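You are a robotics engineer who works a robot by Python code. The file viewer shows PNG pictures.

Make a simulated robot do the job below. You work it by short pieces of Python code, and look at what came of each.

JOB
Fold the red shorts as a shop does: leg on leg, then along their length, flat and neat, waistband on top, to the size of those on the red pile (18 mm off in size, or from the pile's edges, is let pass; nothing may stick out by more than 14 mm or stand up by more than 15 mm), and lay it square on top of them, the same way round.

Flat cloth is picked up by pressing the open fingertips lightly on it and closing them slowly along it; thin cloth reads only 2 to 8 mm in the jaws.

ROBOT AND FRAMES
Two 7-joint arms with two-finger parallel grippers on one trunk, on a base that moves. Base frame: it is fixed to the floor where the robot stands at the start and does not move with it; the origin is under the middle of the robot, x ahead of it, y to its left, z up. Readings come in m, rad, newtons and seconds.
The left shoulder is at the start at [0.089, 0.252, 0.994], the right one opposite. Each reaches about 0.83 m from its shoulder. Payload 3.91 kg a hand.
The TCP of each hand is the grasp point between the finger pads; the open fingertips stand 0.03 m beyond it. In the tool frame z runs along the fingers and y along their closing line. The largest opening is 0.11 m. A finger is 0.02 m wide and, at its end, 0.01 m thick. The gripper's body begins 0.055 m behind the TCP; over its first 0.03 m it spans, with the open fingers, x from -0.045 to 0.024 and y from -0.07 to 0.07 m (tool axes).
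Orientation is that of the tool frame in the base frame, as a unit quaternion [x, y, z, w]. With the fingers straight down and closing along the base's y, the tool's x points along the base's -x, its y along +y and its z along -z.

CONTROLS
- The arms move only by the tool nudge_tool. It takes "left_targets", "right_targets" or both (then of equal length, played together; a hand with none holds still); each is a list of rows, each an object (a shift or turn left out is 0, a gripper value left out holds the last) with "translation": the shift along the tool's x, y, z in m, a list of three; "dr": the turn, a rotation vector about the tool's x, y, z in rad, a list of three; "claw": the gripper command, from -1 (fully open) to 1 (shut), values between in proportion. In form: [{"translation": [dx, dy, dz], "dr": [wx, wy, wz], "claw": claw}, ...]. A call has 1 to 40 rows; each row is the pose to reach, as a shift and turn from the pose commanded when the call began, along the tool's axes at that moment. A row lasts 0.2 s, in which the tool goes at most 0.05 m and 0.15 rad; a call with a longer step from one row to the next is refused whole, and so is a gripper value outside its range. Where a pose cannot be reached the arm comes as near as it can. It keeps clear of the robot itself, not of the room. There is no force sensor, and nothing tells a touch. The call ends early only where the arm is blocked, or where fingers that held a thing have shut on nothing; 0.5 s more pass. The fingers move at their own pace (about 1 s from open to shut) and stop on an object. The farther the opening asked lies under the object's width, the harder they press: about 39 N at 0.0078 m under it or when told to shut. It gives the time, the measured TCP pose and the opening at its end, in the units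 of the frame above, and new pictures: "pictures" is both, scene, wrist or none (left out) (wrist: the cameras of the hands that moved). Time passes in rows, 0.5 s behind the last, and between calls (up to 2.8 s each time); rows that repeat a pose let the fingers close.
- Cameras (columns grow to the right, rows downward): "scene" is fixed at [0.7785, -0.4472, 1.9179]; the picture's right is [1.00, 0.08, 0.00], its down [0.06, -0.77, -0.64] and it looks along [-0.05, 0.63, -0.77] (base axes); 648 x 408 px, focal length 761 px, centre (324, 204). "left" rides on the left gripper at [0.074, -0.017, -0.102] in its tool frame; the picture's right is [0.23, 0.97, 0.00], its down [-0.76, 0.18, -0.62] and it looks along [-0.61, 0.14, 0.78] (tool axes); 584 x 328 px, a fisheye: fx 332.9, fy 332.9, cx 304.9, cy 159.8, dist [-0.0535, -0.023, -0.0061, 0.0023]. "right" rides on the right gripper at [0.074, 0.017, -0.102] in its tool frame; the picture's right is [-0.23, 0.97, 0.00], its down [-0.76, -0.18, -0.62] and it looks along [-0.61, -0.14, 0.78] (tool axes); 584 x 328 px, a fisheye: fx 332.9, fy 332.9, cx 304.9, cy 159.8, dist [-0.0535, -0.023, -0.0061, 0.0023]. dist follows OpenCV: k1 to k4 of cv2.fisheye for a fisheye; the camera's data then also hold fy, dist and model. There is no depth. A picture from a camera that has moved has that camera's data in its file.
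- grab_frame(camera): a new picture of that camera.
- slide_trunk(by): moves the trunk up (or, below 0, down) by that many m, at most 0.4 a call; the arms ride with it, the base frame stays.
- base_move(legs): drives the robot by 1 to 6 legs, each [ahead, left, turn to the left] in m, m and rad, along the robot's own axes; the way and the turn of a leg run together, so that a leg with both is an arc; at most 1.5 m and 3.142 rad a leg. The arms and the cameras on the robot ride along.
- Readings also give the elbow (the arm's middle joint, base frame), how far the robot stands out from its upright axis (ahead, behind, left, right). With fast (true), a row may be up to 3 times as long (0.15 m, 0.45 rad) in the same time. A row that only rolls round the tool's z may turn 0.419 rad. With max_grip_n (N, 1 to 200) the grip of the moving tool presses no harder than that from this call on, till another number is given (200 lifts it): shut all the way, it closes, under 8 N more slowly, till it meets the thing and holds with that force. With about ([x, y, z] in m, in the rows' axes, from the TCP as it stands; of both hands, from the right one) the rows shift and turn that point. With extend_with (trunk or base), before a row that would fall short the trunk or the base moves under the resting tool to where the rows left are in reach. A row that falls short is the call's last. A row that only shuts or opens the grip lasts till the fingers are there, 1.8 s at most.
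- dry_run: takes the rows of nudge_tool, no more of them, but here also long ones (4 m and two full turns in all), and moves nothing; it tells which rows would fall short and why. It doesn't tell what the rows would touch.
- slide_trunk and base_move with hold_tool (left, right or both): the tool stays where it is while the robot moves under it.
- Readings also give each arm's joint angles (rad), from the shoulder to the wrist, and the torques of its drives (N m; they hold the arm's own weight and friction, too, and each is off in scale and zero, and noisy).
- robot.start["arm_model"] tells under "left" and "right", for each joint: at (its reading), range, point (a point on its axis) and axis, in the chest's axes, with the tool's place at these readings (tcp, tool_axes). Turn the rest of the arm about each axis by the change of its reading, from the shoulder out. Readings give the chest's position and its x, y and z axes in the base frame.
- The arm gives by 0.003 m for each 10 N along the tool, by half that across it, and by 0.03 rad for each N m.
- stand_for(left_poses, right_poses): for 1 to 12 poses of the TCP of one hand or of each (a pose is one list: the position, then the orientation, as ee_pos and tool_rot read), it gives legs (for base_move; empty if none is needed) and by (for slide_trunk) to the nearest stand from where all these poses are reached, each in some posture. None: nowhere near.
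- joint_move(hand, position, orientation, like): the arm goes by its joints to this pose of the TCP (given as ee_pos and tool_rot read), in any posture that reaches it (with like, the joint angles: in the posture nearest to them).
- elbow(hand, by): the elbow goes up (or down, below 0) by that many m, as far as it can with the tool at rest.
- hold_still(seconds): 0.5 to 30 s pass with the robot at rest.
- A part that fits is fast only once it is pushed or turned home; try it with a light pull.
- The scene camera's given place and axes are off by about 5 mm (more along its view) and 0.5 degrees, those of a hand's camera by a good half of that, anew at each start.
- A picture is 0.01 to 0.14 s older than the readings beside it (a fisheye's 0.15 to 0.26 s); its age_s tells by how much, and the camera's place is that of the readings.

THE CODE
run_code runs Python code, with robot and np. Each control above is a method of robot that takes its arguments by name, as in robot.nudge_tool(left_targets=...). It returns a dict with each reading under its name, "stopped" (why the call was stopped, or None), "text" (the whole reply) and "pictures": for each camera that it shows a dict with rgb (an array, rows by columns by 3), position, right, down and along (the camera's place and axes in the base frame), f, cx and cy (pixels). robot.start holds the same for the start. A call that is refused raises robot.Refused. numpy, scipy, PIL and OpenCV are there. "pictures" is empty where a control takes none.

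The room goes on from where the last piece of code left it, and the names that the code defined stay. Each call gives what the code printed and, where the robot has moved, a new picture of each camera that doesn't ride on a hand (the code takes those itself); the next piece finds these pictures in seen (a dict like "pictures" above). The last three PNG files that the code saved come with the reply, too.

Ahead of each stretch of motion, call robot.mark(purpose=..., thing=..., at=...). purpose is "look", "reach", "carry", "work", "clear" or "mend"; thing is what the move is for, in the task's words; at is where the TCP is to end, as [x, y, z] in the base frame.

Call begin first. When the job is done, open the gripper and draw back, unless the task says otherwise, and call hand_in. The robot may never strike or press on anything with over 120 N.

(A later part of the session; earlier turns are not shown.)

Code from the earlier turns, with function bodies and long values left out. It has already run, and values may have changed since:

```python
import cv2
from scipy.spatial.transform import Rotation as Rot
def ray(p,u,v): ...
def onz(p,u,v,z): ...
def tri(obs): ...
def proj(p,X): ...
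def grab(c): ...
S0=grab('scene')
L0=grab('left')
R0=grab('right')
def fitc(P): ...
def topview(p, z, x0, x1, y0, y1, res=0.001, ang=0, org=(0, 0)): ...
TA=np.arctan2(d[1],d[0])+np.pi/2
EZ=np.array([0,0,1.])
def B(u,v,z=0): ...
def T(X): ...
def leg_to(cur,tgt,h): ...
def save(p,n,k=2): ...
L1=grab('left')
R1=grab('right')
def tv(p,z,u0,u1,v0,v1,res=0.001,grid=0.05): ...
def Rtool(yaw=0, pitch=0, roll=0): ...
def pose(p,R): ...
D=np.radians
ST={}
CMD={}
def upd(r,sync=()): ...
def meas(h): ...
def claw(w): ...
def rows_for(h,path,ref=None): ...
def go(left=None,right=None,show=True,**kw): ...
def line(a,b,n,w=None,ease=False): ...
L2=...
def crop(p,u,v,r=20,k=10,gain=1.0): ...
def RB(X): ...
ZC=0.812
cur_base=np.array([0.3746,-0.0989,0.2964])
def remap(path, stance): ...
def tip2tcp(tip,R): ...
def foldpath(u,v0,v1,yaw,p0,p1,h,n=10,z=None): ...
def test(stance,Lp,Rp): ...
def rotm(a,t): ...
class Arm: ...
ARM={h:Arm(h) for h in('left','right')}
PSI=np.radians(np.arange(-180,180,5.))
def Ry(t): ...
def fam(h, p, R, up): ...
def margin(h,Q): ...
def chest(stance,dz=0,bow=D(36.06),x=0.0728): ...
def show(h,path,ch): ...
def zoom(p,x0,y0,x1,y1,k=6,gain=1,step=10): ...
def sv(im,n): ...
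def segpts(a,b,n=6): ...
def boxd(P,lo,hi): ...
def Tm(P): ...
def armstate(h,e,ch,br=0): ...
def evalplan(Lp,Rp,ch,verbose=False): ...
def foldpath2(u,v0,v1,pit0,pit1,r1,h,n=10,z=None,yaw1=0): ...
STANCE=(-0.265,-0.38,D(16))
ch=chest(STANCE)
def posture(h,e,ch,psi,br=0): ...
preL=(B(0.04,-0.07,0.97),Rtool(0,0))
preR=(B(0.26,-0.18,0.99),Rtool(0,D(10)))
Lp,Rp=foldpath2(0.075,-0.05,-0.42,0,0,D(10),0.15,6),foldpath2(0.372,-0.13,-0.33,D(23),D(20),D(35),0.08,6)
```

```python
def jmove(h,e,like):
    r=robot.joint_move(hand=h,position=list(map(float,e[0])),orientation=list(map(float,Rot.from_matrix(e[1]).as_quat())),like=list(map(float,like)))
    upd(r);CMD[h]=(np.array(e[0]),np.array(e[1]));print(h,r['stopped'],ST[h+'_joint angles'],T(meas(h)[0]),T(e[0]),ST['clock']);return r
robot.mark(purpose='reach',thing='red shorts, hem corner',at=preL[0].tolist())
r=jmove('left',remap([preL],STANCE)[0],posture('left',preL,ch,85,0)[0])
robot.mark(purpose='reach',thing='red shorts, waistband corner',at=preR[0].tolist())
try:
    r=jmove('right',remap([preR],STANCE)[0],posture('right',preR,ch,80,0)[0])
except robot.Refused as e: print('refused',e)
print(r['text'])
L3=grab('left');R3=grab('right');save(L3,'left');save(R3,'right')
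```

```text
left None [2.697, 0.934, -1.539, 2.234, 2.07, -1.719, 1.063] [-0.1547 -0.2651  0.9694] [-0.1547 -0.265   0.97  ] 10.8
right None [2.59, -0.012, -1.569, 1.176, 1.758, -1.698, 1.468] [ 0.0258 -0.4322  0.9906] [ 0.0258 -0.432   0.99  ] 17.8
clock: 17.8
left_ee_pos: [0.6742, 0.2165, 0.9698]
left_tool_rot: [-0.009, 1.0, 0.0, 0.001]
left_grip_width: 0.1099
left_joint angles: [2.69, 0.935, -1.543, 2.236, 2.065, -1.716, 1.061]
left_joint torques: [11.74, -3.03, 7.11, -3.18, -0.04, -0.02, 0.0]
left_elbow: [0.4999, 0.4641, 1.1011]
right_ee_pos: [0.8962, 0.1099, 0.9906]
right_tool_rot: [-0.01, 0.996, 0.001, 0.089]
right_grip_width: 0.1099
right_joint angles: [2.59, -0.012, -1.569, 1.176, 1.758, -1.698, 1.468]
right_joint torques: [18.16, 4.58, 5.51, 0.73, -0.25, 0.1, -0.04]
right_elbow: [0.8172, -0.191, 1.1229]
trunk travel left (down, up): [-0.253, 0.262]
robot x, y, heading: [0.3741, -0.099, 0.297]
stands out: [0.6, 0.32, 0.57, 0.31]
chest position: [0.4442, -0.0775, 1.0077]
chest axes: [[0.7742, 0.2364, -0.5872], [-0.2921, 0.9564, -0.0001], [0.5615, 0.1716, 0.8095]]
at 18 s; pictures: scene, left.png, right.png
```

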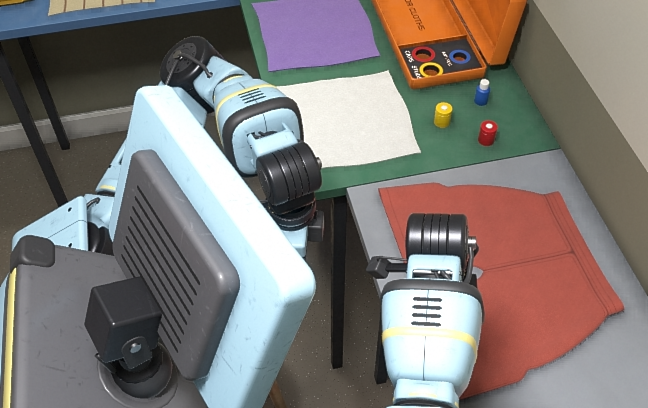

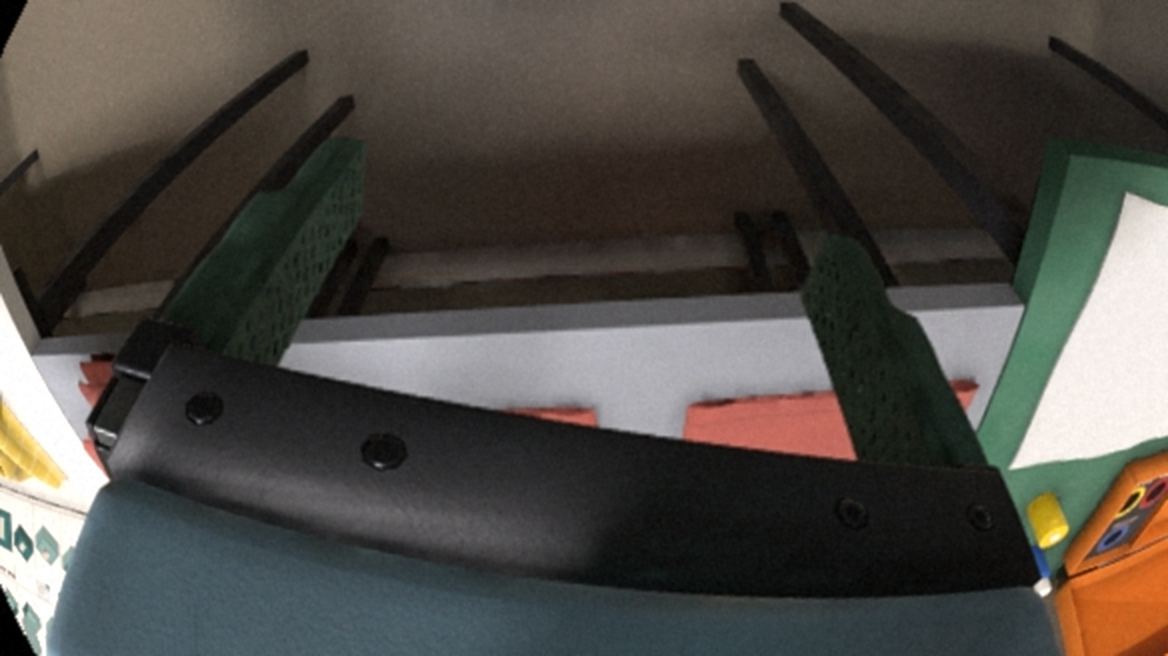

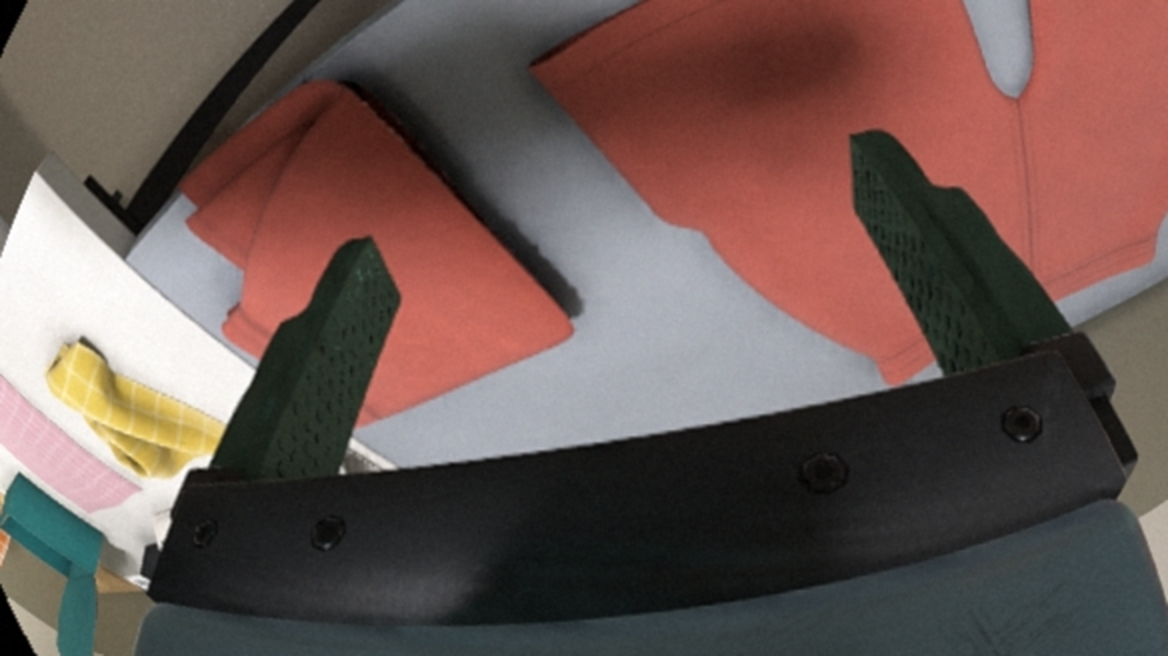

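```python
def test2(stance,Lp,Rp):
    return robot.dry_run(left_targets=rows_for('left',remap(Lp,stance)),right_targets=rows_for('right',remap(Rp,stance)))['text']
for lr in (0,10,20):
  Lp,Rp=foldpath2(0.07,-0.06,-0.425,0,0,D(lr),0.15,12),foldpath2(0.365,-0.14,-0.34,D(23),D(20),D(35),0.08,12)
  for st in [STANCE,(-0.28,-0.39,D(16)),(-0.27,-0.37,D(12)),(-0.29,-0.37,D(16))]:
    print(lr,st,test2(st,Lp,Rp))
sv(tv(R3,0.825,-0.05,0.3,-0.8,-0.4,0.0005),'a')
```

```text
0 (-0.265, -0.38, np.float64(0.2792526803190927)) left hand would fall short: row 11, 12, 13 (row 11: the arm would meet the robot's body; short by 0.031 m and 0.0 rad; another posture of the arm reaches the last pose; with extend_with the robot looks for a place from which the rows are in reach)
0 (-0.28, -0.39, np.float64(0.2792526803190927)) left hand would fall short: row 11, 12, 13 (row 11: the arm would meet the robot's body; short by 0.012 m and 0.0 rad; another posture of the arm reaches the last pose; with extend_with the robot looks for a place from which the rows are in reach)
0 (-0.27, -0.37, np.float64(0.20943951023931956)) left hand would fall short: row 11, 12, 13 (row 11: the arm would meet the robot's body; short by 0.024 m and 0.0 rad; another posture of the arm reaches the last pose; with extend_with the robot looks for a place from which the rows are in reach)
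right hand would fall short: row 1 (row 1: the arm would meet the robot's body; short by 0.012 m and 0.017 rad; another posture of the arm reaches the last pose; with extend_with the robot looks for a place from which the rows are in reach)
0 (-0.29, -0.37, np.float64(0.2792526803190927)) left hand would fall short: row 11, 12, 13 (row 11: the arm would meet the robot's body; short by 0.005 m and 0.0 rad; another posture of the arm reaches the last pose; with extend_with the robot looks for a place from which the rows are in reach)
10 (-0.265, -0.38, np.float64(0.2792526803190927)) left hand would fall short: row 11, 12, 13 (row 11: the arm would meet the robot's body; short by 0.039 m and 0.017 rad; the last pose is in reach with the trunk moved by 0.1 m; with extend_with the robot looks for a place from which the rows are in reach)
10 (-0.28, -0.39, np.float64(0.2792526803190927)) left hand would fall short: row 11, 12, 13 (row 11: the arm would meet the robot's body; short by 0.021 m and 0.0 rad; the last pose is in reach with the trunk moved by 0.05 m; with extend_with the robot looks for a place from which the rows are in reach)
10 (-0.27, -0.37, np.float64(0.20943951023931956)) left hand would fall short: row 11, 12, 13 (row 11: the arm would meet the robot's body; short by 0.032 m and 0.017 rad; the last pose is in reach with the trunk moved by 0.05 m; with extend_with the robot looks for a place from which the rows are in reach)
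right hand would fall short: row 1 (row 1: the arm would meet the robot's body; short by 0.012 m and 0.017 rad; another posture of the arm reaches the last pose; with extend_with the robot looks for a place from which the rows are in reach)
10 (-0.29, -0.37, np.float64(0.2792526803190927)) left hand would fall short: row 11, 12, 13 (row 11: the arm would meet the robot's body; short by 0.021 m and 0.0 rad; no clear posture reaches the last pose from here; it does with the base -0.071 m ahead and -0.071 to the left; it does with the tool turned by [-0.262, 0.0, 0.0] rad about the base axes; with extend_with the robot looks for a place from which the rows are in reach)
20 (-0.265, -0.38, np.float64(0.2792526803190927)) left hand would fall short: row 10, 11, 12, 13 (row 10: the arm would meet the robot's body; short by 0.045 m and 0.035 rad; no clear posture reaches the last pose from here; it does with the base -0.071 m ahead and -0.071 to the left; it does with the tool turned by [-0.524, -0.017, 0.0] rad about the base axes; with extend_with the robot looks for a place from which the rows are in reach)
20 (-0.28, -0.39, np.float64(0.2792526803190927)) left hand would fall short: row 11, 12, 13 (row 11: the arm would meet the robot's body; short by 0.033 m and 0.017 rad; no clear posture reaches the last pose from here; it does with the base -0.071 m ahead and -0.071 to the left; it does with the tool turned by [-0.524, -0.017, 0.0] rad about the base axes; with extend_with the robot looks for a place from which the rows are in reach)
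20 (-0.27, -0.37, np.float64(0.20943951023931956)) left hand would fall short: row 11, 12, 13 (row 11: the arm would meet the robot's body; short by 0.041 m and 0.035 rad; no clear posture reaches the last pose from here; it does with the base -0.071 m ahead and -0.071 to the left; it does with the tool turned by [-0.524, -0.052, 0.0] rad about the base axes; with extend_with the robot looks for a place from which the rows are in reach)
right hand would fall short: row 1 (row 1: the arm would meet the robot's body; short by 0.012 m and 0.017 rad; another posture of the arm reaches the last pose; with extend_with the robot looks for a place from which the rows are in reach)
20 (-0.29, -0.37, np.float64(0.2792526803190927)) left hand would fall short: row 10, 11, 12, 13 (row 10: the arm would meet the robot's body; short by 0.007 m and 0.0 rad; no clear posture reaches the last pose from here; it does with the base -0.071 m ahead and -0.071 to the left; it does with the tool turned by [-0.524, -0.017, 0.0] rad about the base axes; with extend_with the robot looks for a place from which the rows are in reach)
at 18 s; pictures: scene, a.png
```

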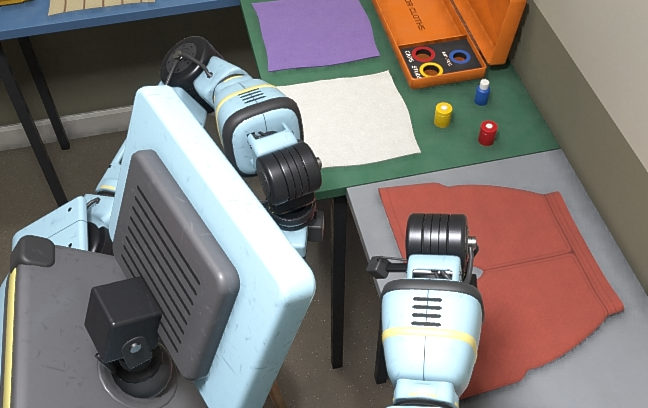

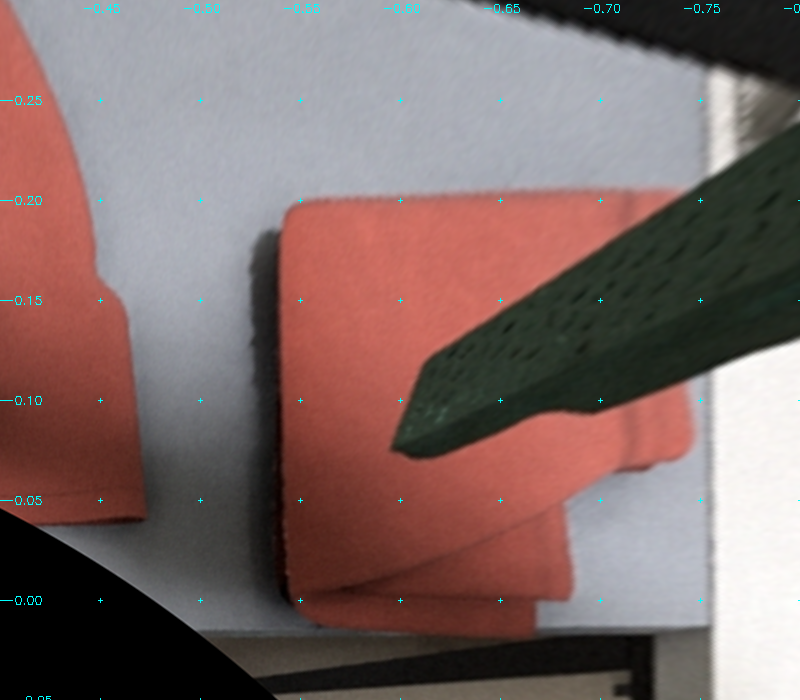

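```python
sv(zoom(L3,10,160,90,260,10,1.2),'a');sv(zoom(R3,80,25,305,225,5,1.3),'b')
```

```text
at 18 s; pictures: a.png, b.png
```

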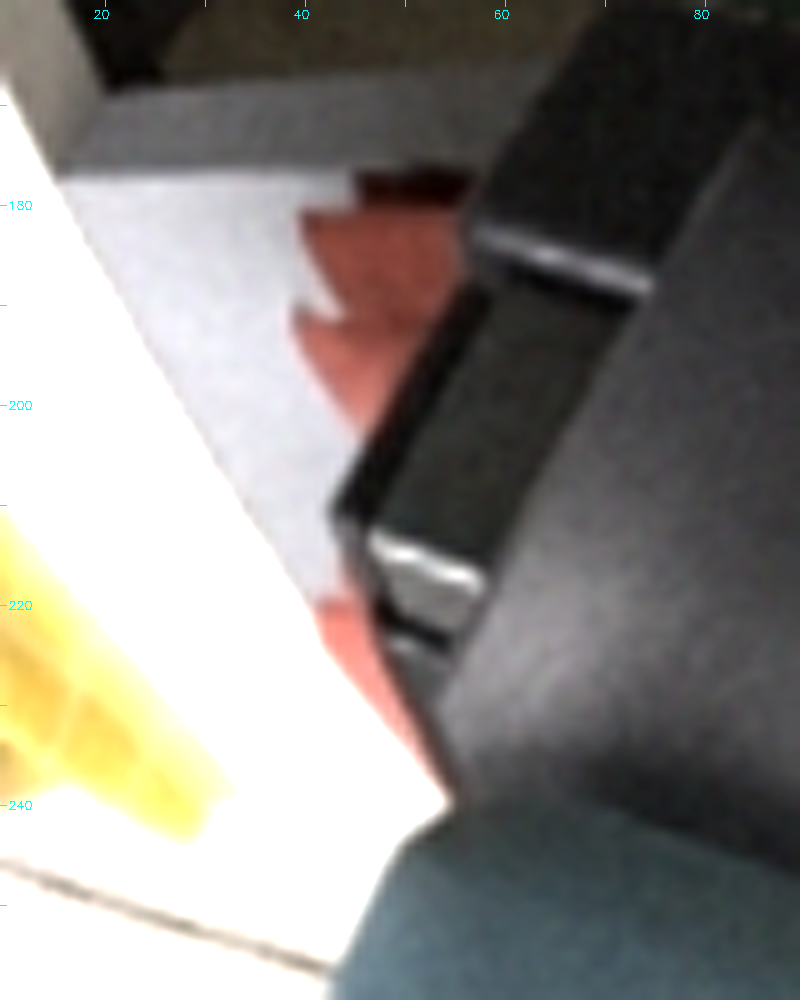

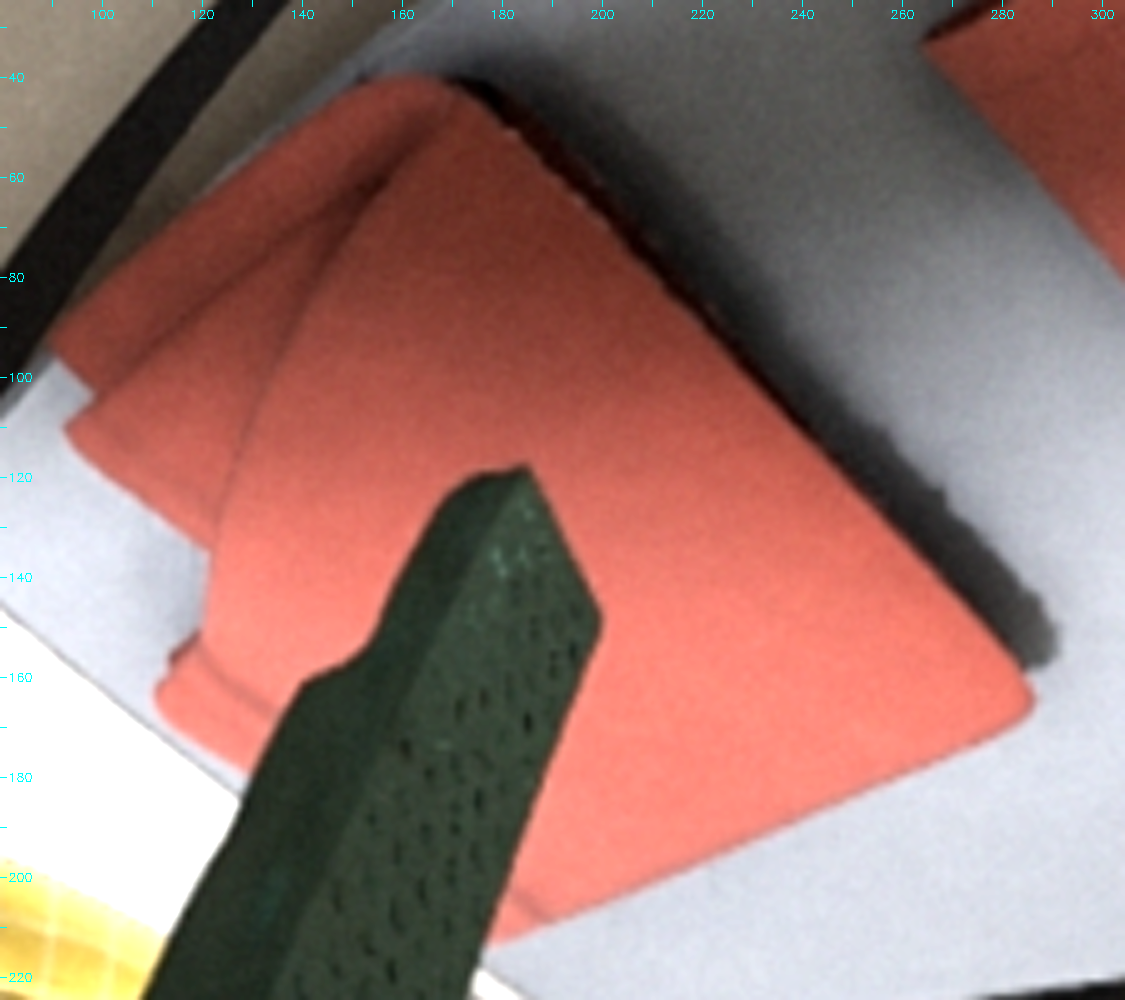

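```python
def basepose():
    cx=np.array(ST['chest axes']);h=np.arctan2(-cx[1][0],cx[1][1]);return np.array([ST['robot x, y, heading'][0],ST['robot x, y, heading'][1],h])
def drive(st,hold=None):
    global cur_base
    leg=leg_to(basepose(),B(st[0],st[1]),TA+st[2])
    r=robot.base_move(legs=[leg],**({'hold_tool':hold} if hold else {}));upd(r,('left','right'))
    cur_base=basepose();print(leg,r['stopped'],T(np.r_[cur_base[:2],0]),np.degrees(cur_base[2]-TA),T(meas('left')[0]),T(meas('right')[0]),ST['clock']);return r
robot.mark(purpose='reach',thing='red shorts, hem and waistband corners',at=preL[0].tolist())
r=drive(STANCE)
print(r['text'])
L4=grab('left');R4=grab('right');S4=grab('scene');save(L4,'left');save(R4,'right')
```

```text
[0.28143762452577814, 0.05963473734568552, 0.2830944907701686] None [-0.2632 -0.3769  0.    ] 16.23695393514097 [ 0.0379 -0.0684  0.9699] [ 0.2584 -0.1781  0.9901] 23.9
clock: 23.9
left_ee_pos: [0.8001, 0.461, 0.9699]
left_tool_rot: [-0.151, 0.988, 0.0, 0.001]
left_grip_width: 0.1099
left_joint angles: [2.69, 0.935, -1.543, 2.236, 2.065, -1.716, 1.061]
left_joint torques: [11.87, -2.92, 7.0, -3.32, -0.01, -0.02, 0.03]
left_elbow: [0.5619, 0.649, 1.1009]
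right_ee_pos: [1.0432, 0.4215, 0.9901]
right_tool_rot: [-0.153, 0.984, 0.013, 0.087]
right_grip_width: 0.1099
right_joint angles: [2.59, -0.012, -1.569, 1.176, 1.758, -1.698, 1.466]
right_joint torques: [18.18, 3.82, 6.17, 0.69, -0.31, 0.22, -0.06]
right_elbow: [1.0528, 0.1102, 1.1231]
trunk travel left (down, up): [-0.255, 0.259]
robot x, y, heading: [0.6037, 0.0773, 0.584]
stands out: [0.6, 0.32, 0.57, 0.31]
chest position: [0.6627, 0.1139, 1.0075]
chest axes: [[0.6755, 0.4458, -0.5874], [-0.5511, 0.8345, -0.0004], [0.49, 0.3239, 0.8093]]
at 24 s; pictures: scene, left.png, right.png
```

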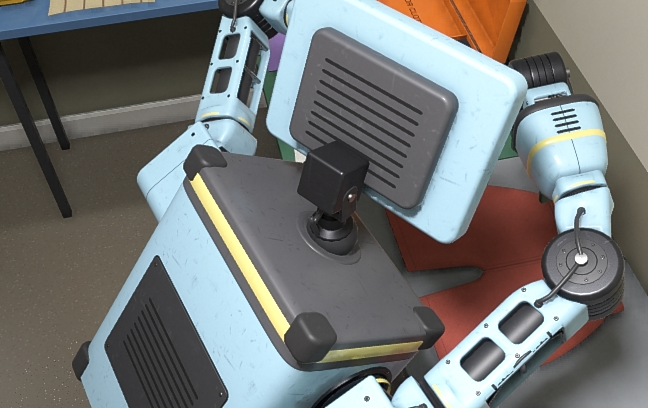

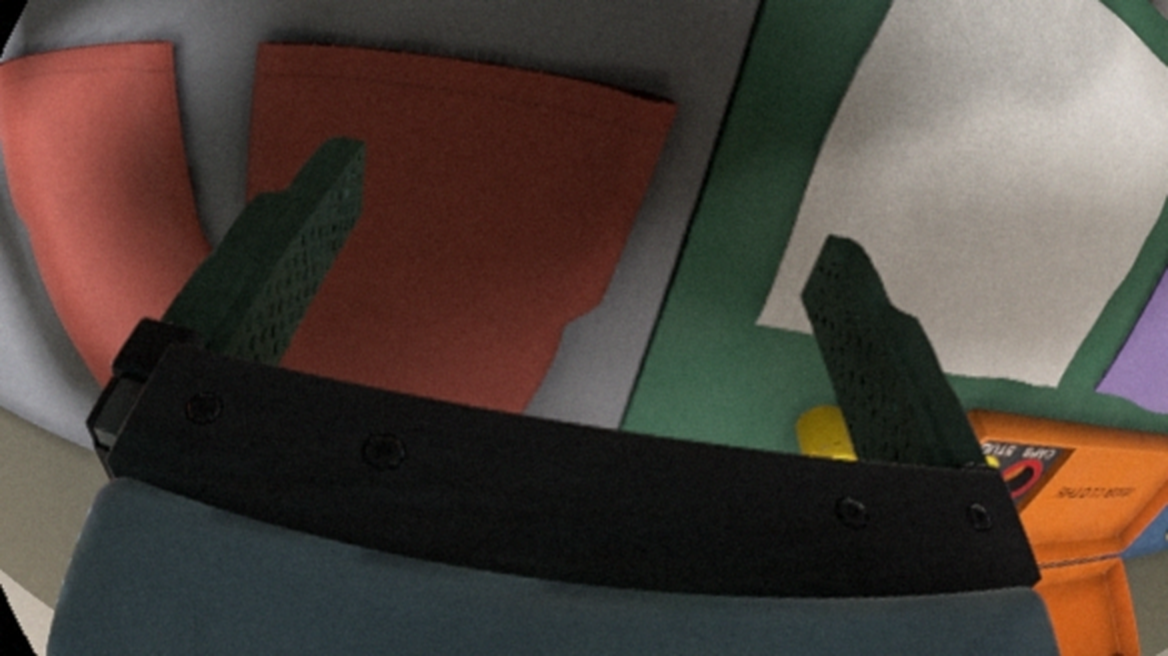

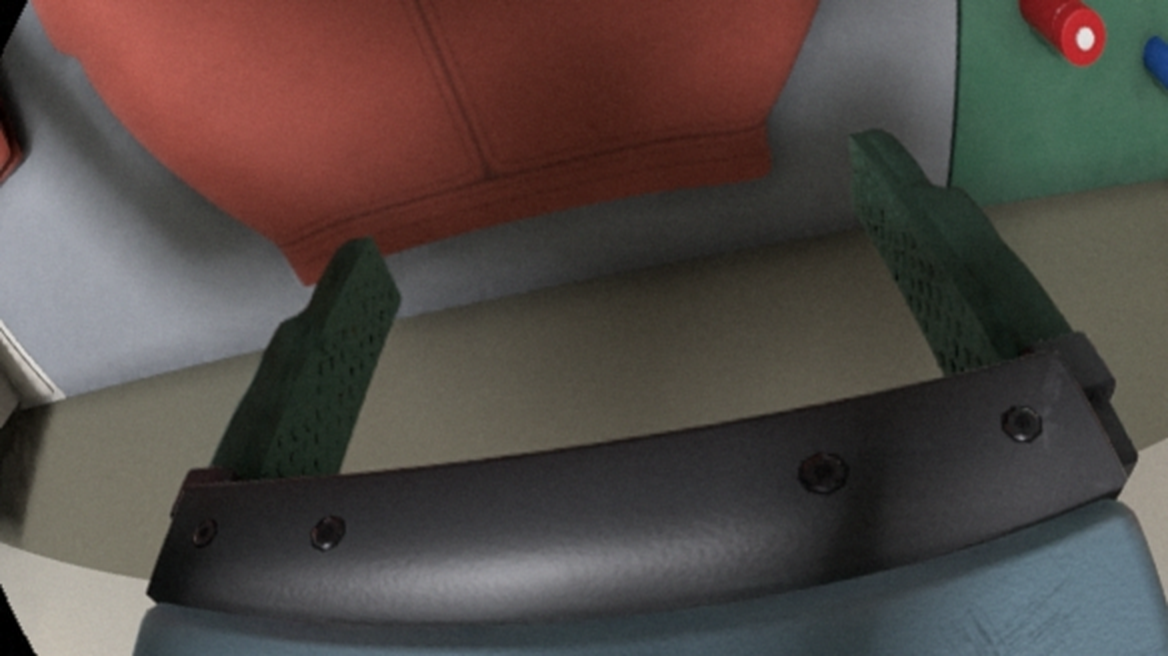

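```python
PICS=dict(S0=S0,L0=L0,R0=R0,L1=L1,R1=R1,L2=L2,L3=L3,R3=R3,L4=L4,R4=R4)
OBS={
'hLo':dict(S0=(378,188),R0=(577.5,135.5),L1=(367.5,137.3),R1=(576.7,34),L3=(488.5,190.5),L4=(337.5,51)),
'hLi':dict(S0=(407.5,271.3),L1=(242.3,113.3),R1=(494,33.7),L3=(344,202),L4=(129.3,21.3)),
'hRi':dict(S0=(417.5,297.5),L1=(206.3,106.2),R1=(461,37.5),L3=(297,204),L4=(86.3,20.3)),
'hRo':dict(S0=(455.5,400),L1=(98.2,92.3),R1=(321.8,61.3),R3=(264,33.5)),
'cr':dict(S0=(483,270.7),L1=(218.5,174),R3=(508,48)),
'wL':dict(S0=(558,191),R3=(576,131),R4=(385,87.3)),
'wR':dict(S0=(624,309.5),R3=(444,193),R4=(152.5,143)),
'wC':dict(S0=(572,252.5),R4=(244.3,88)),
'FL':dict(S0=(346,188),L0=(365,208),L1=(392.3,106),R1=(580,3.8),L3=(512,152)),
'c1':dict(S0=(296,171.5),L0=(402.5,174),L1=(448,69),L3=(562,96)),
'c2':dict(S0=(420.5,152.5),L1=(386.5,194),L3=(504.5,234),L4=(377.3,161.5)),
'c3':dict(S0=(388,70),L4=(528,193)),
'c4':dict(S0=(275,86),L0=(515.5,166.5),L1=(547,113),L2=(537,214)),
'rb':dict(S0=(488.7,125.7),R4=(542,19)),
'pH':dict(R1=(163.5,74),L1=(20.3,68),R3=(92,110),L3=(38.5,191)),
'pH2':dict(R1=(169,58.5),L1=(24.5,58),R3=(89.5,95),L3=(39.5,181)),
'pW':dict(R1=(188,189),L1=(21,149),R3=(177,214)),
'pF':dict(R1=(300,165),L1=(78,159.5),R3=(286,166)),
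}
def sheet(items,r=8,k=8,n=9):
    tiles=[]
    for nm,pn,uv in items:
        p=PICS[pn];pat=cv2.getRectSubPix(p['rgb'],(2*r+1,2*r+1),tuple(map(float,uv)));g=min(3,200/max(pat.max(),1))
        t=crop(p,*uv,r,k,g);cv2.putText(t,nm+' '+pn,(2,12),0,0.42,(255,255,0),1);tiles.append(t)
    while len(tiles)%n: tiles.append(np.zeros_like(tiles[0]))
    return np.vstack([np.hstack(tiles[i:i+n]) for i in range(0,len(tiles),n)])
items=[(nm,pn,uv) for nm,o in OBS.items() for pn,uv in o.items()]
sv(sheet(items),'a')
```

```text
at 24 s; pictures: a.png
```

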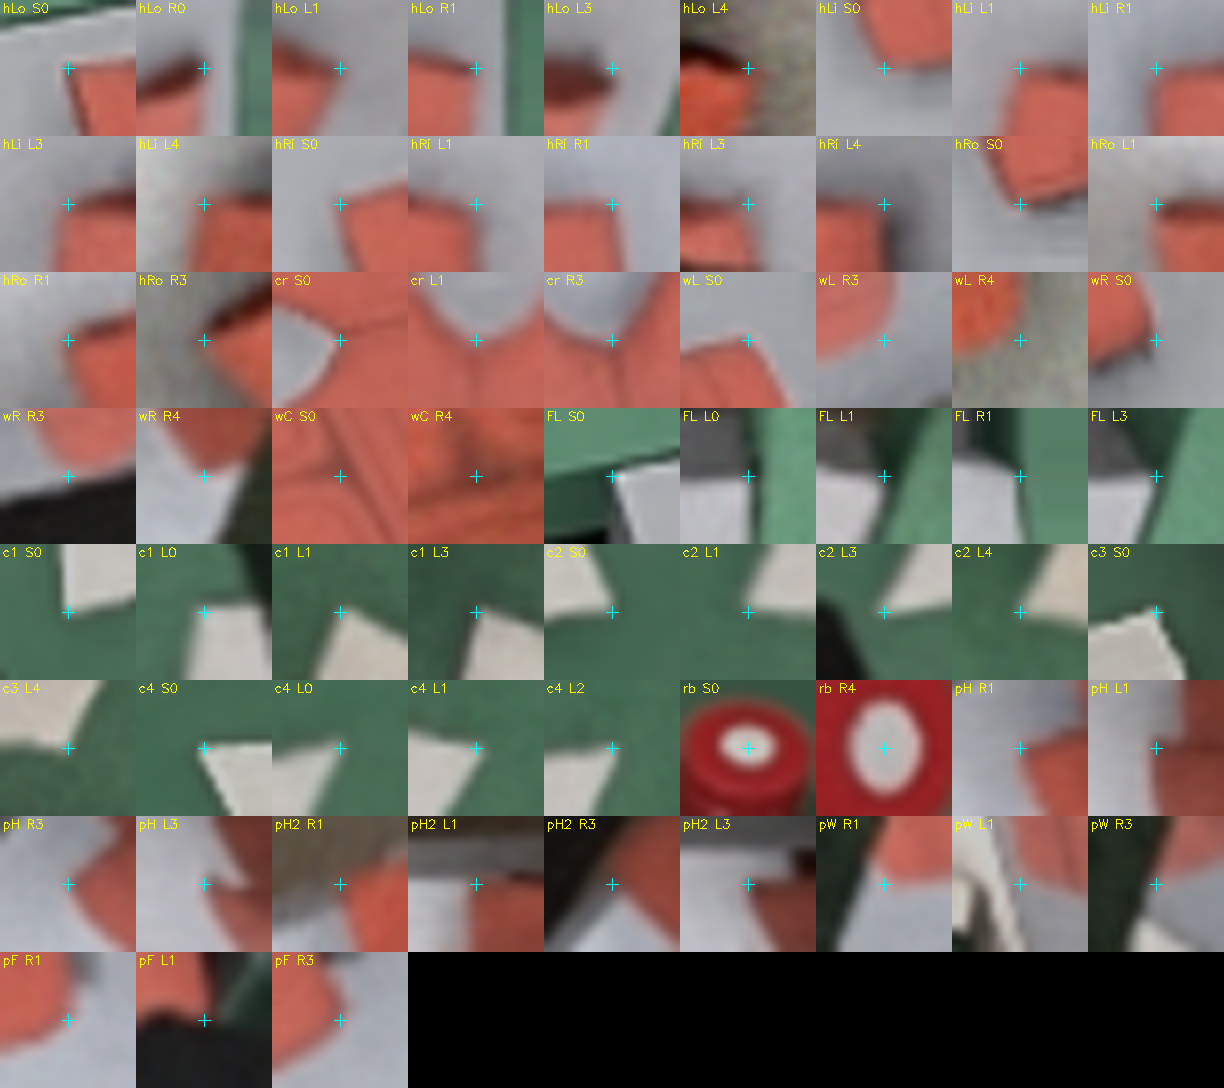

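```python
from scipy.optimize import least_squares
def camR(p): 
    U,_,V=np.linalg.svd(np.c_[p['right'],p['down'],p['along']]);return U@V
MOUNT={}
for h,p in(('left',L4),('right',R4)):
    t,R=meas(h);MOUNT[h]=(R.T@(p['position']-t),R.T@camR(p));print(h,MOUNT[h][0])
def toolcam(h):
    p=dict(L4 if h=='left' else R4);p['position']=MOUNT[h][0];p['right'],p['down'],p['along']=MOUNT[h][1].T;return p
def adj(p,m,w=np.zeros(6),piv=None):
    # m: mount error in camera axes; w: world error about piv
    q=dict(p);R=camR(p);pos=p['position']+R@m[:3];R=R@Rot.from_rotvec(m[3:]).as_matrix()
    Rw=Rot.from_rotvec(w[3:]).as_matrix();piv=pos if piv is None else piv
    q['position']=piv+Rw@(pos-piv)+w[:3];q['right'],q['down'],q['along']=(Rw@R).T;return q
tiles=[]
for h,p in(('left',L3),('right',R1)):
    tc=toolcam(h)
    for sy in(-1,1):
        c=proj(tc,[0,sy*0.055,0.03]);x0,y0=int(c[0])-35,int(c[1])-40
        im=zoom(p,x0,y0,x0+70,y0+80,8,2.0)
        for X in [(0.01,0.055,0.03),(-0.01,0.055,0.03),(0.01,0.065,0.03),(0.01,0.055,0.02),(-0.01,0.055,0.02)]:
            a=proj(tc,[X[0],sy*X[1],X[2]]);cv2.drawMarker(im,(int((a[0]-x0)*8),int((a[1]-y0)*8)),(255,0,255),cv2.MARKER_CROSS,10,1)
        tiles.append(im)
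sv(np.vstack([np.hstack(tiles[:2]),np.hstack(tiles[2:])]),'a')
STN=dict(S0=None,L0=0,R0=0,L1=1,R1=1,L2=1,L3=1,R3=1,L4=2,R4=2)
def BA(verbose=True,extra=None):
    names=list(OBS);pn=list(PICS);ns=max(v for v in STN.values() if v is not None)+1
    X0=np.array([tri([(PICS[k],*uv) for k,uv in OBS[n].items()])[0] for n in names])
    piv={s:np.mean([PICS[k]['position'] for k in pn if STN[k]==s],0) for s in range(ns)}
    def unpack(x):
        m={'S':x[0:6],'L':x[6:12],'R':x[12:18]};i=18
        st=x[i:i+3*ns].reshape(ns,3);i+=3*ns
        pe=x[i:i+6*len(pn)].reshape(-1,6);i+=6*len(pn)
        return m,st,pe,x[i:].reshape(-1,3)
    def cams(x):
        m,st,pe,X=unpack(x);out={}
        for j,k in enumerate(pn):
            q=adj(PICS[k],m[k[0]],pe[j] if k[0]!='S' else np.zeros(6))
            if STN[k] is not None:
                s=st[STN[k]];q=adj(q,np.zeros(6),np.array([s[0],s[1],0,0,0,s[2]]),piv[STN[k]])
            out[k]=q
        return out
    def res(x):
        m,st,pe,X=unpack(x);cs=cams(x);r=[]
        for i,n in enumerate(names):
            for k,uv in OBS[n].items():
                a=proj(cs[k],X[i]);r+=[(a[0]-uv[0]-0.5)/0.6,(a[1]-uv[1]-0.5)/0.6]
        r+=list(m['S']/np.r_[0.005,0.005,0.008,[D(0.5)]*3])
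        for c in 'LR': r+=list(m[c]/np.r_[[0.002]*3,[D(0.3)]*3])
        r+=list((st/np.r_[0.002,0.002,D(0.15)]).ravel());r+=list((pe/np.r_[[0.0015]*3,[D(0.2)]*3]).ravel())
        P=dict(zip(names,X));fl=[P[n][2] for n in('hLo','hLi','hRi','hRo','cr','wL','wR','wC')]
        r+=list((np.array(fl)-np.mean(fl))/0.002);r+=[(np.mean(fl)-P['FL'][2]-0.004)/0.002]
        wl=[P[n][2] for n in('c1','c2','c3','c4')];r+=list((np.array(wl)-np.mean(wl))/0.001)
        return np.array(r)
    x0=np.r_[np.zeros(18+3*ns+6*len(pn)),X0.ravel()]
    s=least_squares(res,x0,x_scale=0.002,loss='soft_l1');m,st,pe,X=unpack(s.x)
    if verbose:
        print('cost',s.cost,len(s.fun))
        for c in m: print(c,np.round(m[c][:3]*1000,1),np.round(np.degrees(m[c][3:]),2))
        print('stance',np.round(st*[1000,1000,57.3],2))
        for j,k in enumerate(pn): print(k,np.round(pe[j]*[1000,1000,1000,57.3,57.3,57.3],2))
        for n,x in zip(names,X): print(n,T(x))
    return m,cams(s.x),dict(zip(names,X))
ME,CAMS,PT=BA()
```

```text
left [ 0.0741 -0.0177 -0.1017]
right [ 0.0736  0.0171 -0.1025]
cost 39.84342441744591 232
S [-5.9 -0.5 -0.4] [-0.54 -0.08 -0.11]
L [ 0.5  0.6 -5.1] [0.24 0.03 0.16]
R [-0.2 -0.3  7.7] [ 0.15 -0.3   0.07]
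stance [[ 0.49 -1.4  -0.03]
 [ 1.51  1.06  0.04]
 [-1.27  0.22 -0.05]]
S0 [ 0.  0.  0.  0. -0. -0.]
L0 [ 0.09 -0.32  0.03 -0.06 -0.05  0.02]
R0 [ 0.18 -0.34 -0.23 -0.08  0.   -0.07]
L1 [ 0.02  0.03 -0.23 -0.01  0.22 -0.15]
R1 [ 0.87 -0.71 -0.23 -0.17 -0.08 -0.04]
L2 [ 0.19  0.12  0.14  0.04 -0.02 -0.03]
L3 [-0.27  0.    0.26  0.04  0.01  0.05]
R3 [-0.02  1.38 -0.53  0.07  0.08  0.29]
L4 [-0.56  0.24  0.84 -0.02  0.01  0.03]
R4 [-0.07 -0.11 -0.01  0.11  0.06 -0.13]
hLo [ 0.0457 -0.0361  0.8074]
hLi [ 0.0478 -0.2289  0.8056]
hRi [ 0.0483 -0.2841  0.805 ]
hRo [ 0.052  -0.4769  0.8071]
cr [ 0.1762 -0.2553  0.8042]
wL [ 0.379  -0.1162  0.8074]
wR [ 0.3815 -0.3837  0.8124]
wC [ 0.3464 -0.253   0.8057]
FL [-0.0127 -0.0163  0.8021]
c1 [-0.0971  0.0436  0.8046]
c2 [0.1539 0.0403 0.8046]
c3 [0.1557 0.2912 0.8046]
c4 [-0.0956  0.2915  0.8047]
rb [0.2796 0.023  0.8677]
pH [ 0.0062 -0.6789  0.8237]
pH2 [-0.0105 -0.6648  0.8202]
pW [ 0.2052 -0.7333  0.8254]
pF [ 0.1943 -0.5397  0.8269]
at 24 s; pictures: a.png
```

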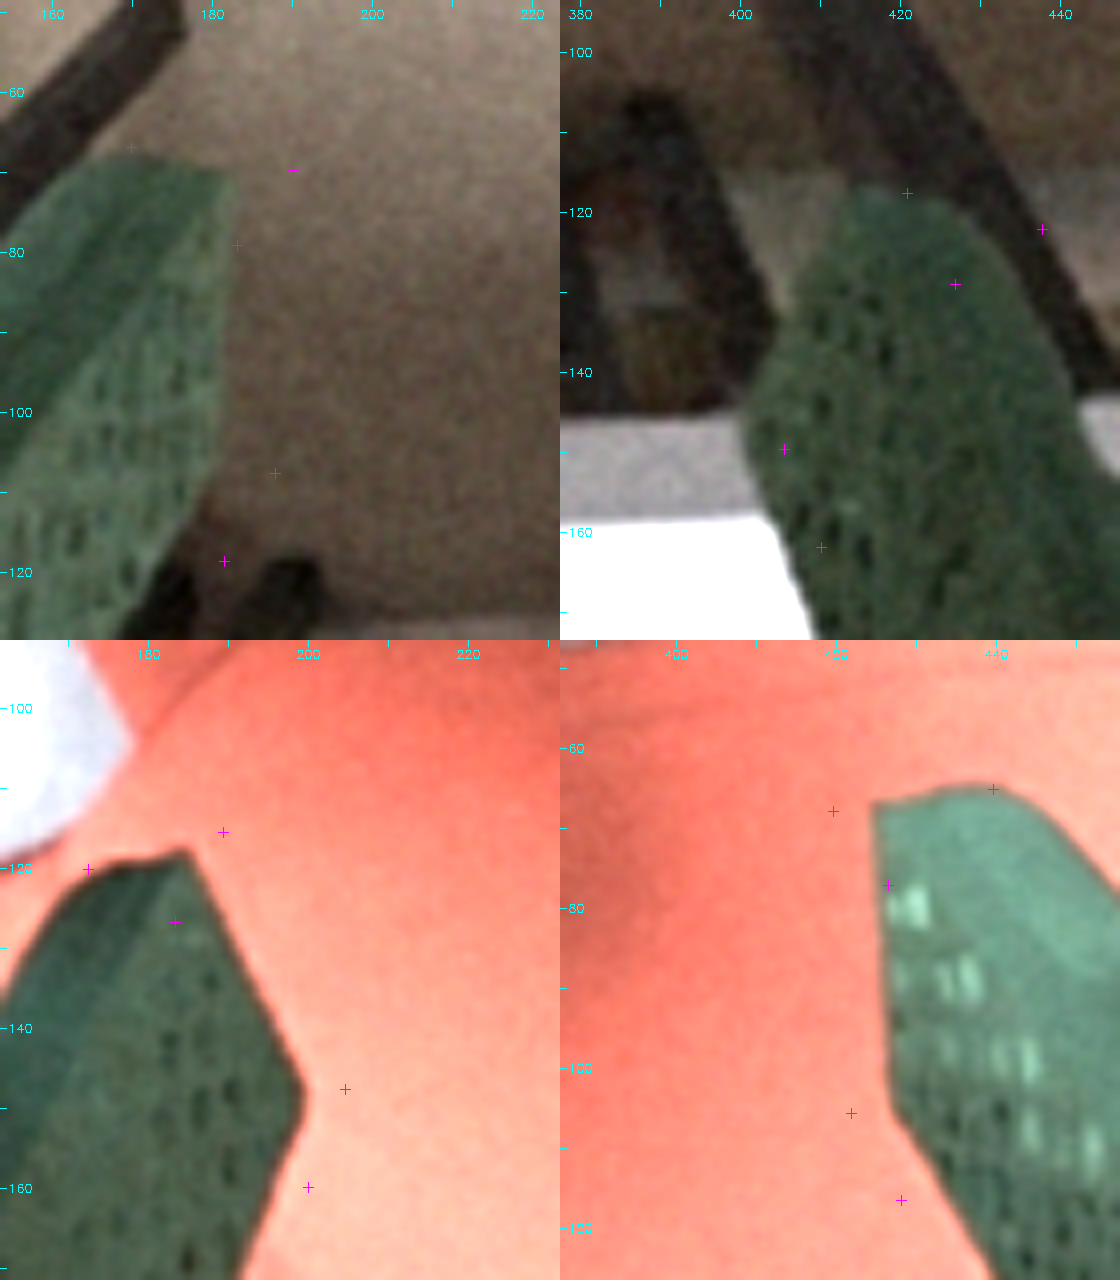

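```python
FING={'L':[((0.01,-0.055,0.03),(182.3,70)),((-0.01,-0.055,0.03),(181,106)),((0.01,0.055,0.03),(412.5,116.5)),((-0.01,0.055,0.03),(400,147))],
      'R':[((0.01,-0.055,0.03),(185,117.5)),((-0.01,-0.055,0.03),(199.7,149)),((0.01,0.055,0.03),(424.5,66.7)),((-0.01,0.055,0.03),(426.7,104))]}
MOUNT['left']=(np.array([0.074,-0.017,-0.102]),MOUNT['left'][1]);MOUNT['right']=(np.array([0.074,0.017,-0.102]),MOUNT['right'][1])
TC={'L':toolcam('left'),'R':toolcam('right')}
def BA(verbose=True):
    names=list(OBS);pn=list(PICS);ns=max(v for v in STN.values() if v is not None)+1
    X0=np.array([tri([(PICS[k],*uv) for k,uv in OBS[n].items()])[0] for n in names])
    piv={s:np.mean([PICS[k]['position'] for k in pn if STN[k]==s],0) for s in range(ns)}
    def unpack(x):
        m={'S':x[0:6],'L':x[6:12],'R':x[12:18],'aL':x[18:24],'aR':x[24:30]};i=30
        st=x[i:i+3*ns].reshape(ns,3);i+=3*ns
        pe=x[i:i+6*len(pn)].reshape(-1,6);i+=6*len(pn)
        return m,st,pe,x[i:].reshape(-1,3)
    def cams(x):
        m,st,pe,X=unpack(x);out={}
        for j,k in enumerate(pn):
            q=adj(PICS[k],m[k[0]],pe[j]+m['a'+k[0]] if k[0]!='S' else np.zeros(6))
            if STN[k] is not None:
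                s=st[STN[k]];q=adj(q,np.zeros(6),np.array([s[0],s[1],0,0,0,s[2]]),piv[STN[k]])
            out[k]=q
        return out
    def res(x):
        m,st,pe,X=unpack(x);cs=cams(x);r=[]
        for i,n in enumerate(names):
            for k,uv in OBS[n].items():
                a=proj(cs[k],X[i]);r+=[(a[0]-uv[0]-0.5)/0.6,(a[1]-uv[1]-0.5)/0.6]
        for c in 'LR':
            q=adj(TC[c],m[c])
            for Xf,uv in FING[c]:
                a=proj(q,Xf);r+=[(a[0]-uv[0]-0.5)/1.0,(a[1]-uv[1]-0.5)/1.2]
        r+=list(m['S']/np.r_[0.005,0.005,0.01,[D(0.5)]*3])
        for c in 'LR': r+=list(m[c]/np.r_[0.003,0.003,0.006,[D(0.3)]*3])+list(m['a'+c]/np.r_[[0.0025]*3,[D(0.25)]*3])
        r+=list((st/np.r_[0.002,0.002,D(0.15)]).ravel());r+=list((pe/np.r_[[0.0012]*3,[D(0.2)]*3]).ravel())
        P=dict(zip(names,X));fl=[P[n][2] for n in('hLo','hLi','hRi','hRo','cr','wL','wC')]
        r+=list((np.array(fl)-np.mean(fl))/0.002);r+=[(np.mean(fl)-P['FL'][2]-0.004)/0.002]
        wl=[P[n][2] for n in('c1','c2','c3','c4')];r+=list((np.array(wl)-np.mean(wl))/0.001)
        return np.array(r)
    x0=np.r_[np.zeros(30+3*ns+6*len(pn)),X0.ravel()]
    s=least_squares(res,x0,x_scale=0.002,loss='soft_l1',f_scale=2);m,st,pe,X=unpack(s.x)
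    if verbose:
        print('cost',s.cost,len(s.fun))
        for c in m: print(c,np.round(m[c][:3]*1000,1),np.round(np.degrees(m[c][3:]),2))
        print('stance',np.round(st*[1000,1000,57.3],2))
        for j,k in enumerate(pn): print(k,np.round(pe[j]*[1000,1000,1000,57.3,57.3,57.3],2))
        for n,x in zip(names,X): print(n,T(x))
    return m,cams(s.x),dict(zip(names,X))
ME,CAMS,PT=BA()
def fix(p,h): return adj(p,ME[h[0].upper()])   # mount-corrected, in the arm's own told frame
def oz(p,uv,z): return T(onz(p,uv[0]+0.5,uv[1]+0.5,z))
for n in('hLo','hLi','hRi'): print(n,'left frame',oz(fix(L4,'left'),OBS[n]['L4'],PT[n][2]-ME['aL'][2]))
for n in('wL','wC','wR'): print(n,'right frame',oz(fix(R4,'right'),OBS[n]['R4'],PT[n][2]-ME['aR'][2]))
```

```text
cost 83.32607117219106 259
S [-9.4  4.5 -1.9] [-0.16  0.13 -0.02]
L [ 3.   0.8 -0.7] [0.1  0.05 0.14]
R [0.7 0.  6.5] [ 0.17 -0.17  0.11]
aL [-2.4 -0.2  8.4] [-0.09  0.16 -0.03]
aR [2.  0.7 2.2] [-0.13  0.08 -0.11]
stance [[-1.45 -0.86  0.07]
 [ 1.25  1.74 -0.01]
 [ 0.02 -0.27 -0.08]]
S0 [-0. -0. -0. -0. -0. -0.]
L0 [-0.59 -0.11  0.1  -0.06  0.05  0.15]
R0 [ 0.07 -0.16 -0.13 -0.08  0.   -0.07]
L1 [ 0.13  0.03  0.2  -0.07  0.17 -0.24]
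R1 [ 0.76 -0.56 -0.33 -0.15 -0.1  -0.03]
L2 [ 0.78  0.08  0.03  0.01 -0.14 -0.19]
L3 [-0.14 -0.15 -0.42 -0.17  0.04  0.13]
R3 [-1.14  1.36  0.33  0.05  0.    0.21]
L4 [-0.67  0.15  1.15  0.24  0.02  0.12]
R4 [ 0.71 -0.18  0.55  0.07  0.17 -0.19]
hLo [ 0.0482 -0.0313  0.8084]
hLi [ 0.0496 -0.2262  0.8077]
hRi [ 0.0501 -0.2818  0.8072]
hRo [ 0.0528 -0.4754  0.8103]
cr [ 0.1786 -0.2532  0.8066]
wL [ 0.3808 -0.1169  0.8116]
wR [ 0.3817 -0.3829  0.8173]
wC [ 0.3478 -0.253   0.81  ]
FL [-0.0098 -0.0102  0.8015]
c1 [-0.0935  0.0533  0.7998]
c2 [0.1622 0.0495 0.7999]
c3 [0.1708 0.325  0.7917]
c4 [-0.0909  0.3079  0.7981]
rb [ 0.1754 -0.1626  1.0767]
pH [ 0.0057 -0.6747  0.8303]
pH2 [-0.0106 -0.6613  0.8264]
pW [ 0.1999 -0.7258  0.8352]
pF [ 0.1925 -0.5372  0.8332]
hLo left frame [ 0.0514 -0.0331  0.8   ]
hLi left frame [ 0.0534 -0.2276  0.7993]
hRi left frame [ 0.0534 -0.2831  0.7988]
wL right frame [ 0.3789 -0.1148  0.8093]
wC right frame [ 0.3472 -0.2513  0.8077]
wR right frame [ 0.3827 -0.3814  0.8151]
at 24 s; pictures: none, as the robot has not moved
```

```python
OBS.pop('rb')
import inspect
def BA(verbose=True,loss='linear'):
    names=list(OBS);pn=list(PICS);ns=max(v for v in STN.values() if v is not None)+1
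    X0=np.array([PT[n] if n in PT else tri([(PICS[k],*uv) for k,uv in OBS[n].items()])[0] for n in names])
    piv={s:np.mean([PICS[k]['position'] for k in pn if STN[k]==s],0) for s in range(ns)}
    def unpack(x):
        m={'S':x[0:6],'L':x[6:12],'R':x[12:18],'aL':x[18:24],'aR':x[24:30]};i=30
        st=x[i:i+3*ns].reshape(ns,3);i+=3*ns
        pe=x[i:i+6*len(pn)].reshape(-1,6);i+=6*len(pn)
        return m,st,pe,x[i:].reshape(-1,3)
    def cams(x):
        m,st,pe,X=unpack(x);out={}
        for j,k in enumerate(pn):
            q=adj(PICS[k],m[k[0]],pe[j]+m['a'+k[0]] if k[0]!='S' else np.zeros(6))
            if STN[k] is not None:
                s=st[STN[k]];q=adj(q,np.zeros(6),np.array([s[0],s[1],0,0,0,s[2]]),piv[STN[k]])
            out[k]=q
        return out
    def res(x):
        m,st,pe,X=unpack(x);cs=cams(x);r=[]
        for i,n in enumerate(names):
            for k,uv in OBS[n].items():
                a=proj(cs[k],X[i]);r+=[(a[0]-uv[0]-0.5)/0.6,(a[1]-uv[1]-0.5)/0.6]
        for c in 'LR':
            q=adj(TC[c],m[c])
            for Xf,uv in FING[c]:
                a=proj(q,Xf);r+=[(a[0]-uv[0]-0.5)/1.0,(a[1]-uv[1]-0.5)/1.2]
        r+=list(m['S']/np.r_[0.005,0.005,0.01,[D(0.5)]*3])
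        for c in 'LR': r+=list(m[c]/np.r_[0.003,0.003,0.006,[D(0.3)]*3])+list(m['a'+c]/np.r_[[0.0025]*3,[D(0.25)]*3])
        r+=list((st/np.r_[0.002,0.002,D(0.15)]).ravel());r+=list((pe/np.r_[[0.0012]*3,[D(0.2)]*3]).ravel())
        P=dict(zip(names,X));fl=[P[n][2] for n in('hLo','hLi','hRi','hRo','cr','wL','wC')]
        r+=list((np.array(fl)-np.mean(fl))/0.002);r+=[(np.mean(fl)-P['FL'][2]-0.004)/0.002]
        wl=[P[n][2] for n in('c1','c2','c3','c4')];r+=list((np.array(wl)-np.mean(wl))/0.001)
        return np.array(r)
    x0=np.r_[np.zeros(30+3*ns+6*len(pn)),X0.ravel()]
    s=least_squares(res,x0,method='lm');m,st,pe,X=unpack(s.x);cs=cams(s.x)
    if verbose:
        print('cost',s.cost,len(s.fun),s.status,s.nfev)
        for c in m: print(c,np.round(m[c][:3]*1000,1),np.round(np.degrees(m[c][3:]),2))
        print('stance',np.round(st*[1000,1000,57.3],2))
        for j,k in enumerate(pn): print(k,np.round(pe[j]*[1000,1000,1000,57.3,57.3,57.3],2))
        for n,x in zip(names,X): print(n,T(x),{k:np.round(np.array(proj(cs[k],x))-uv-0.5,1).tolist() for k,uv in OBS[n].items()})
    return m,cs,dict(zip(names,X))
ME,CAMS,PT=BA()
for n in('hLo','hLi','hRi'): print(n,'left frame',oz(fix(L4,'left'),OBS[n]['L4'],PT[n][2]-ME['aL'][2]))
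for n in('wL','wC','wR'): print(n,'right frame',oz(fix(R4,'right'),OBS[n]['R4'],PT[n][2]-ME['aR'][2]))
```

```text
cost 49.88124069349707 255 2 5
S [-5.1 -0.9  0.9] [-0.53 -0.07 -0.12]
L [ 2.8  0.9 -0.3] [0.16 0.09 0.18]
R [ 0.7 -0.3  6.7] [ 0.05 -0.15  0.11]
aL [-0.8 -0.6  2.7] [-0.1   0.14 -0.07]
aR [ 2.1  0.5 -2.8] [-0.08  0.05 -0.02]
stance [[ 0.09 -1.14 -0.  ]
 [ 1.4   1.14  0.06]
 [-0.67 -0.07 -0.07]]
S0 [0. 0. 0. 0. 0. 0.]
L0 [-0.02 -0.19  0.03 -0.06 -0.04  0.05]
R0 [ 0.06 -0.22 -0.22 -0.09  0.03 -0.05]
L1 [ 0.31 -0.19 -0.26 -0.05  0.16 -0.15]
R1 [ 0.71 -0.66  0.12 -0.17 -0.1  -0.05]
L2 [ 0.49  0.13  0.13  0.06 -0.09 -0.12]
L3 [-0.47 -0.11  0.17  0.02  0.04  0.11]
R3 [-0.53  1.23 -0.28  0.12  0.08  0.27]
L4 [-0.49  0.22  0.55 -0.03  0.02  0.07]
R4 [ 0.25 -0.24 -0.25  0.09  0.03 -0.18]
hLo [ 0.0476 -0.0337  0.8055] {'S0': [0.1, 0.7], 'R0': [-0.2, -0.0], 'L1': [0.2, -0.0], 'R1': [-0.2, 0.2], 'L3': [0.2, 0.3], 'L4': [0.1, -0.1]}
hLi [ 0.0495 -0.2269  0.8038] {'S0': [-0.0, -0.1], 'L1': [-0.1, -0.3], 'R1': [0.3, 0.9], 'L3': [0.0, -0.3], 'L4': [-0.1, -0.3]}
hRi [ 0.0502 -0.2822  0.8031] {'S0': [-0.5, 0.2], 'L1': [-0.0, 0.6], 'R1': [0.2, -0.2], 'L3': [-0.1, -0.2], 'L4': [-0.1, 0.3]}
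hRo [ 0.0538 -0.4754  0.8054] {'S0': [-0.1, 0.1], 'L1': [0.4, 0.4], 'R1': [-0.2, -0.2], 'R3': [-0.0, 0.0]}
cr [ 0.1783 -0.2533  0.8021] {'S0': [-0.9, 0.2], 'L1': [0.1, -0.1], 'R3': [0.1, 0.8]}
wL [ 0.3805 -0.1164  0.8071] {'S0': [0.7, 0.9], 'R3': [1.1, -1.3], 'R4': [-0.1, 0.4]}
wR [ 0.3826 -0.3823  0.8119] {'S0': [0.4, -1.2], 'R3': [-0.9, -0.1], 'R4': [-0.0, -0.4]}
wC [ 0.3479 -0.2522  0.805 ] {'S0': [0.1, 0.1], 'R4': [0.0, -0.1]}
FL [-0.0108 -0.0138  0.7999] {'S0': [-0.2, -0.2], 'L0': [0.2, 0.5], 'L1': [-0.2, 0.4], 'R1': [-0.2, -0.4], 'L3': [-0.1, -0.2]}
c1 [-0.0955  0.0461  0.8028] {'S0': [0.5, -0.5], 'L0': [-0.4, -0.3], 'L1': [-0.0, -0.1], 'L3': [0.3, -0.2]}
c2 [0.1559 0.0428 0.8027] {'S0': [0.1, -0.5], 'L1': [-0.3, -0.7], 'L3': [-0.2, 0.4], 'L4': [0.2, 0.0]}
c3 [0.1578 0.2939 0.8028] {'S0': [-0.1, -0.1], 'L4': [-0.1, -0.0]}
c4 [-0.0941  0.2943  0.8029] {'S0': [-0.1, 0.5], 'L0': [0.1, -0.2], 'L1': [0.3, 0.2], 'L2': [-0.0, 0.2]}
pH [ 0.0082 -0.6771  0.8222] {'R1': [0.3, -0.2], 'L1': [-0.4, -0.9], 'R3': [0.2, 0.7], 'L3': [0.1, -0.0]}
pH2 [-0.008  -0.6638  0.8185] {'R1': [-0.4, 0.6], 'L1': [-0.7, 0.5], 'R3': [0.1, -1.3], 'L3': [-0.0, 0.3]}
pW [ 0.2073 -0.7316  0.824 ] {'R1': [0.1, 0.2], 'L1': [0.6, -1.1], 'R3': [0.0, 0.6]}
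pF [ 0.1964 -0.5382  0.825 ] {'R1': [-0.3, -0.6], 'L1': [0.1, 0.8], 'R3': [-0.0, 0.0]}
hLo left frame [ 0.0503 -0.0337  0.8029]
hLi left frame [ 0.0526 -0.2263  0.8011]
hRi left frame [ 0.0527 -0.2815  0.8004]
wL right frame [ 0.3789 -0.1149  0.8098]
wC right frame [ 0.3476 -0.2513  0.8078]
wR right frame [ 0.3836 -0.3818  0.8147]
at 24 s; pictures: none, as the robot has not moved
```

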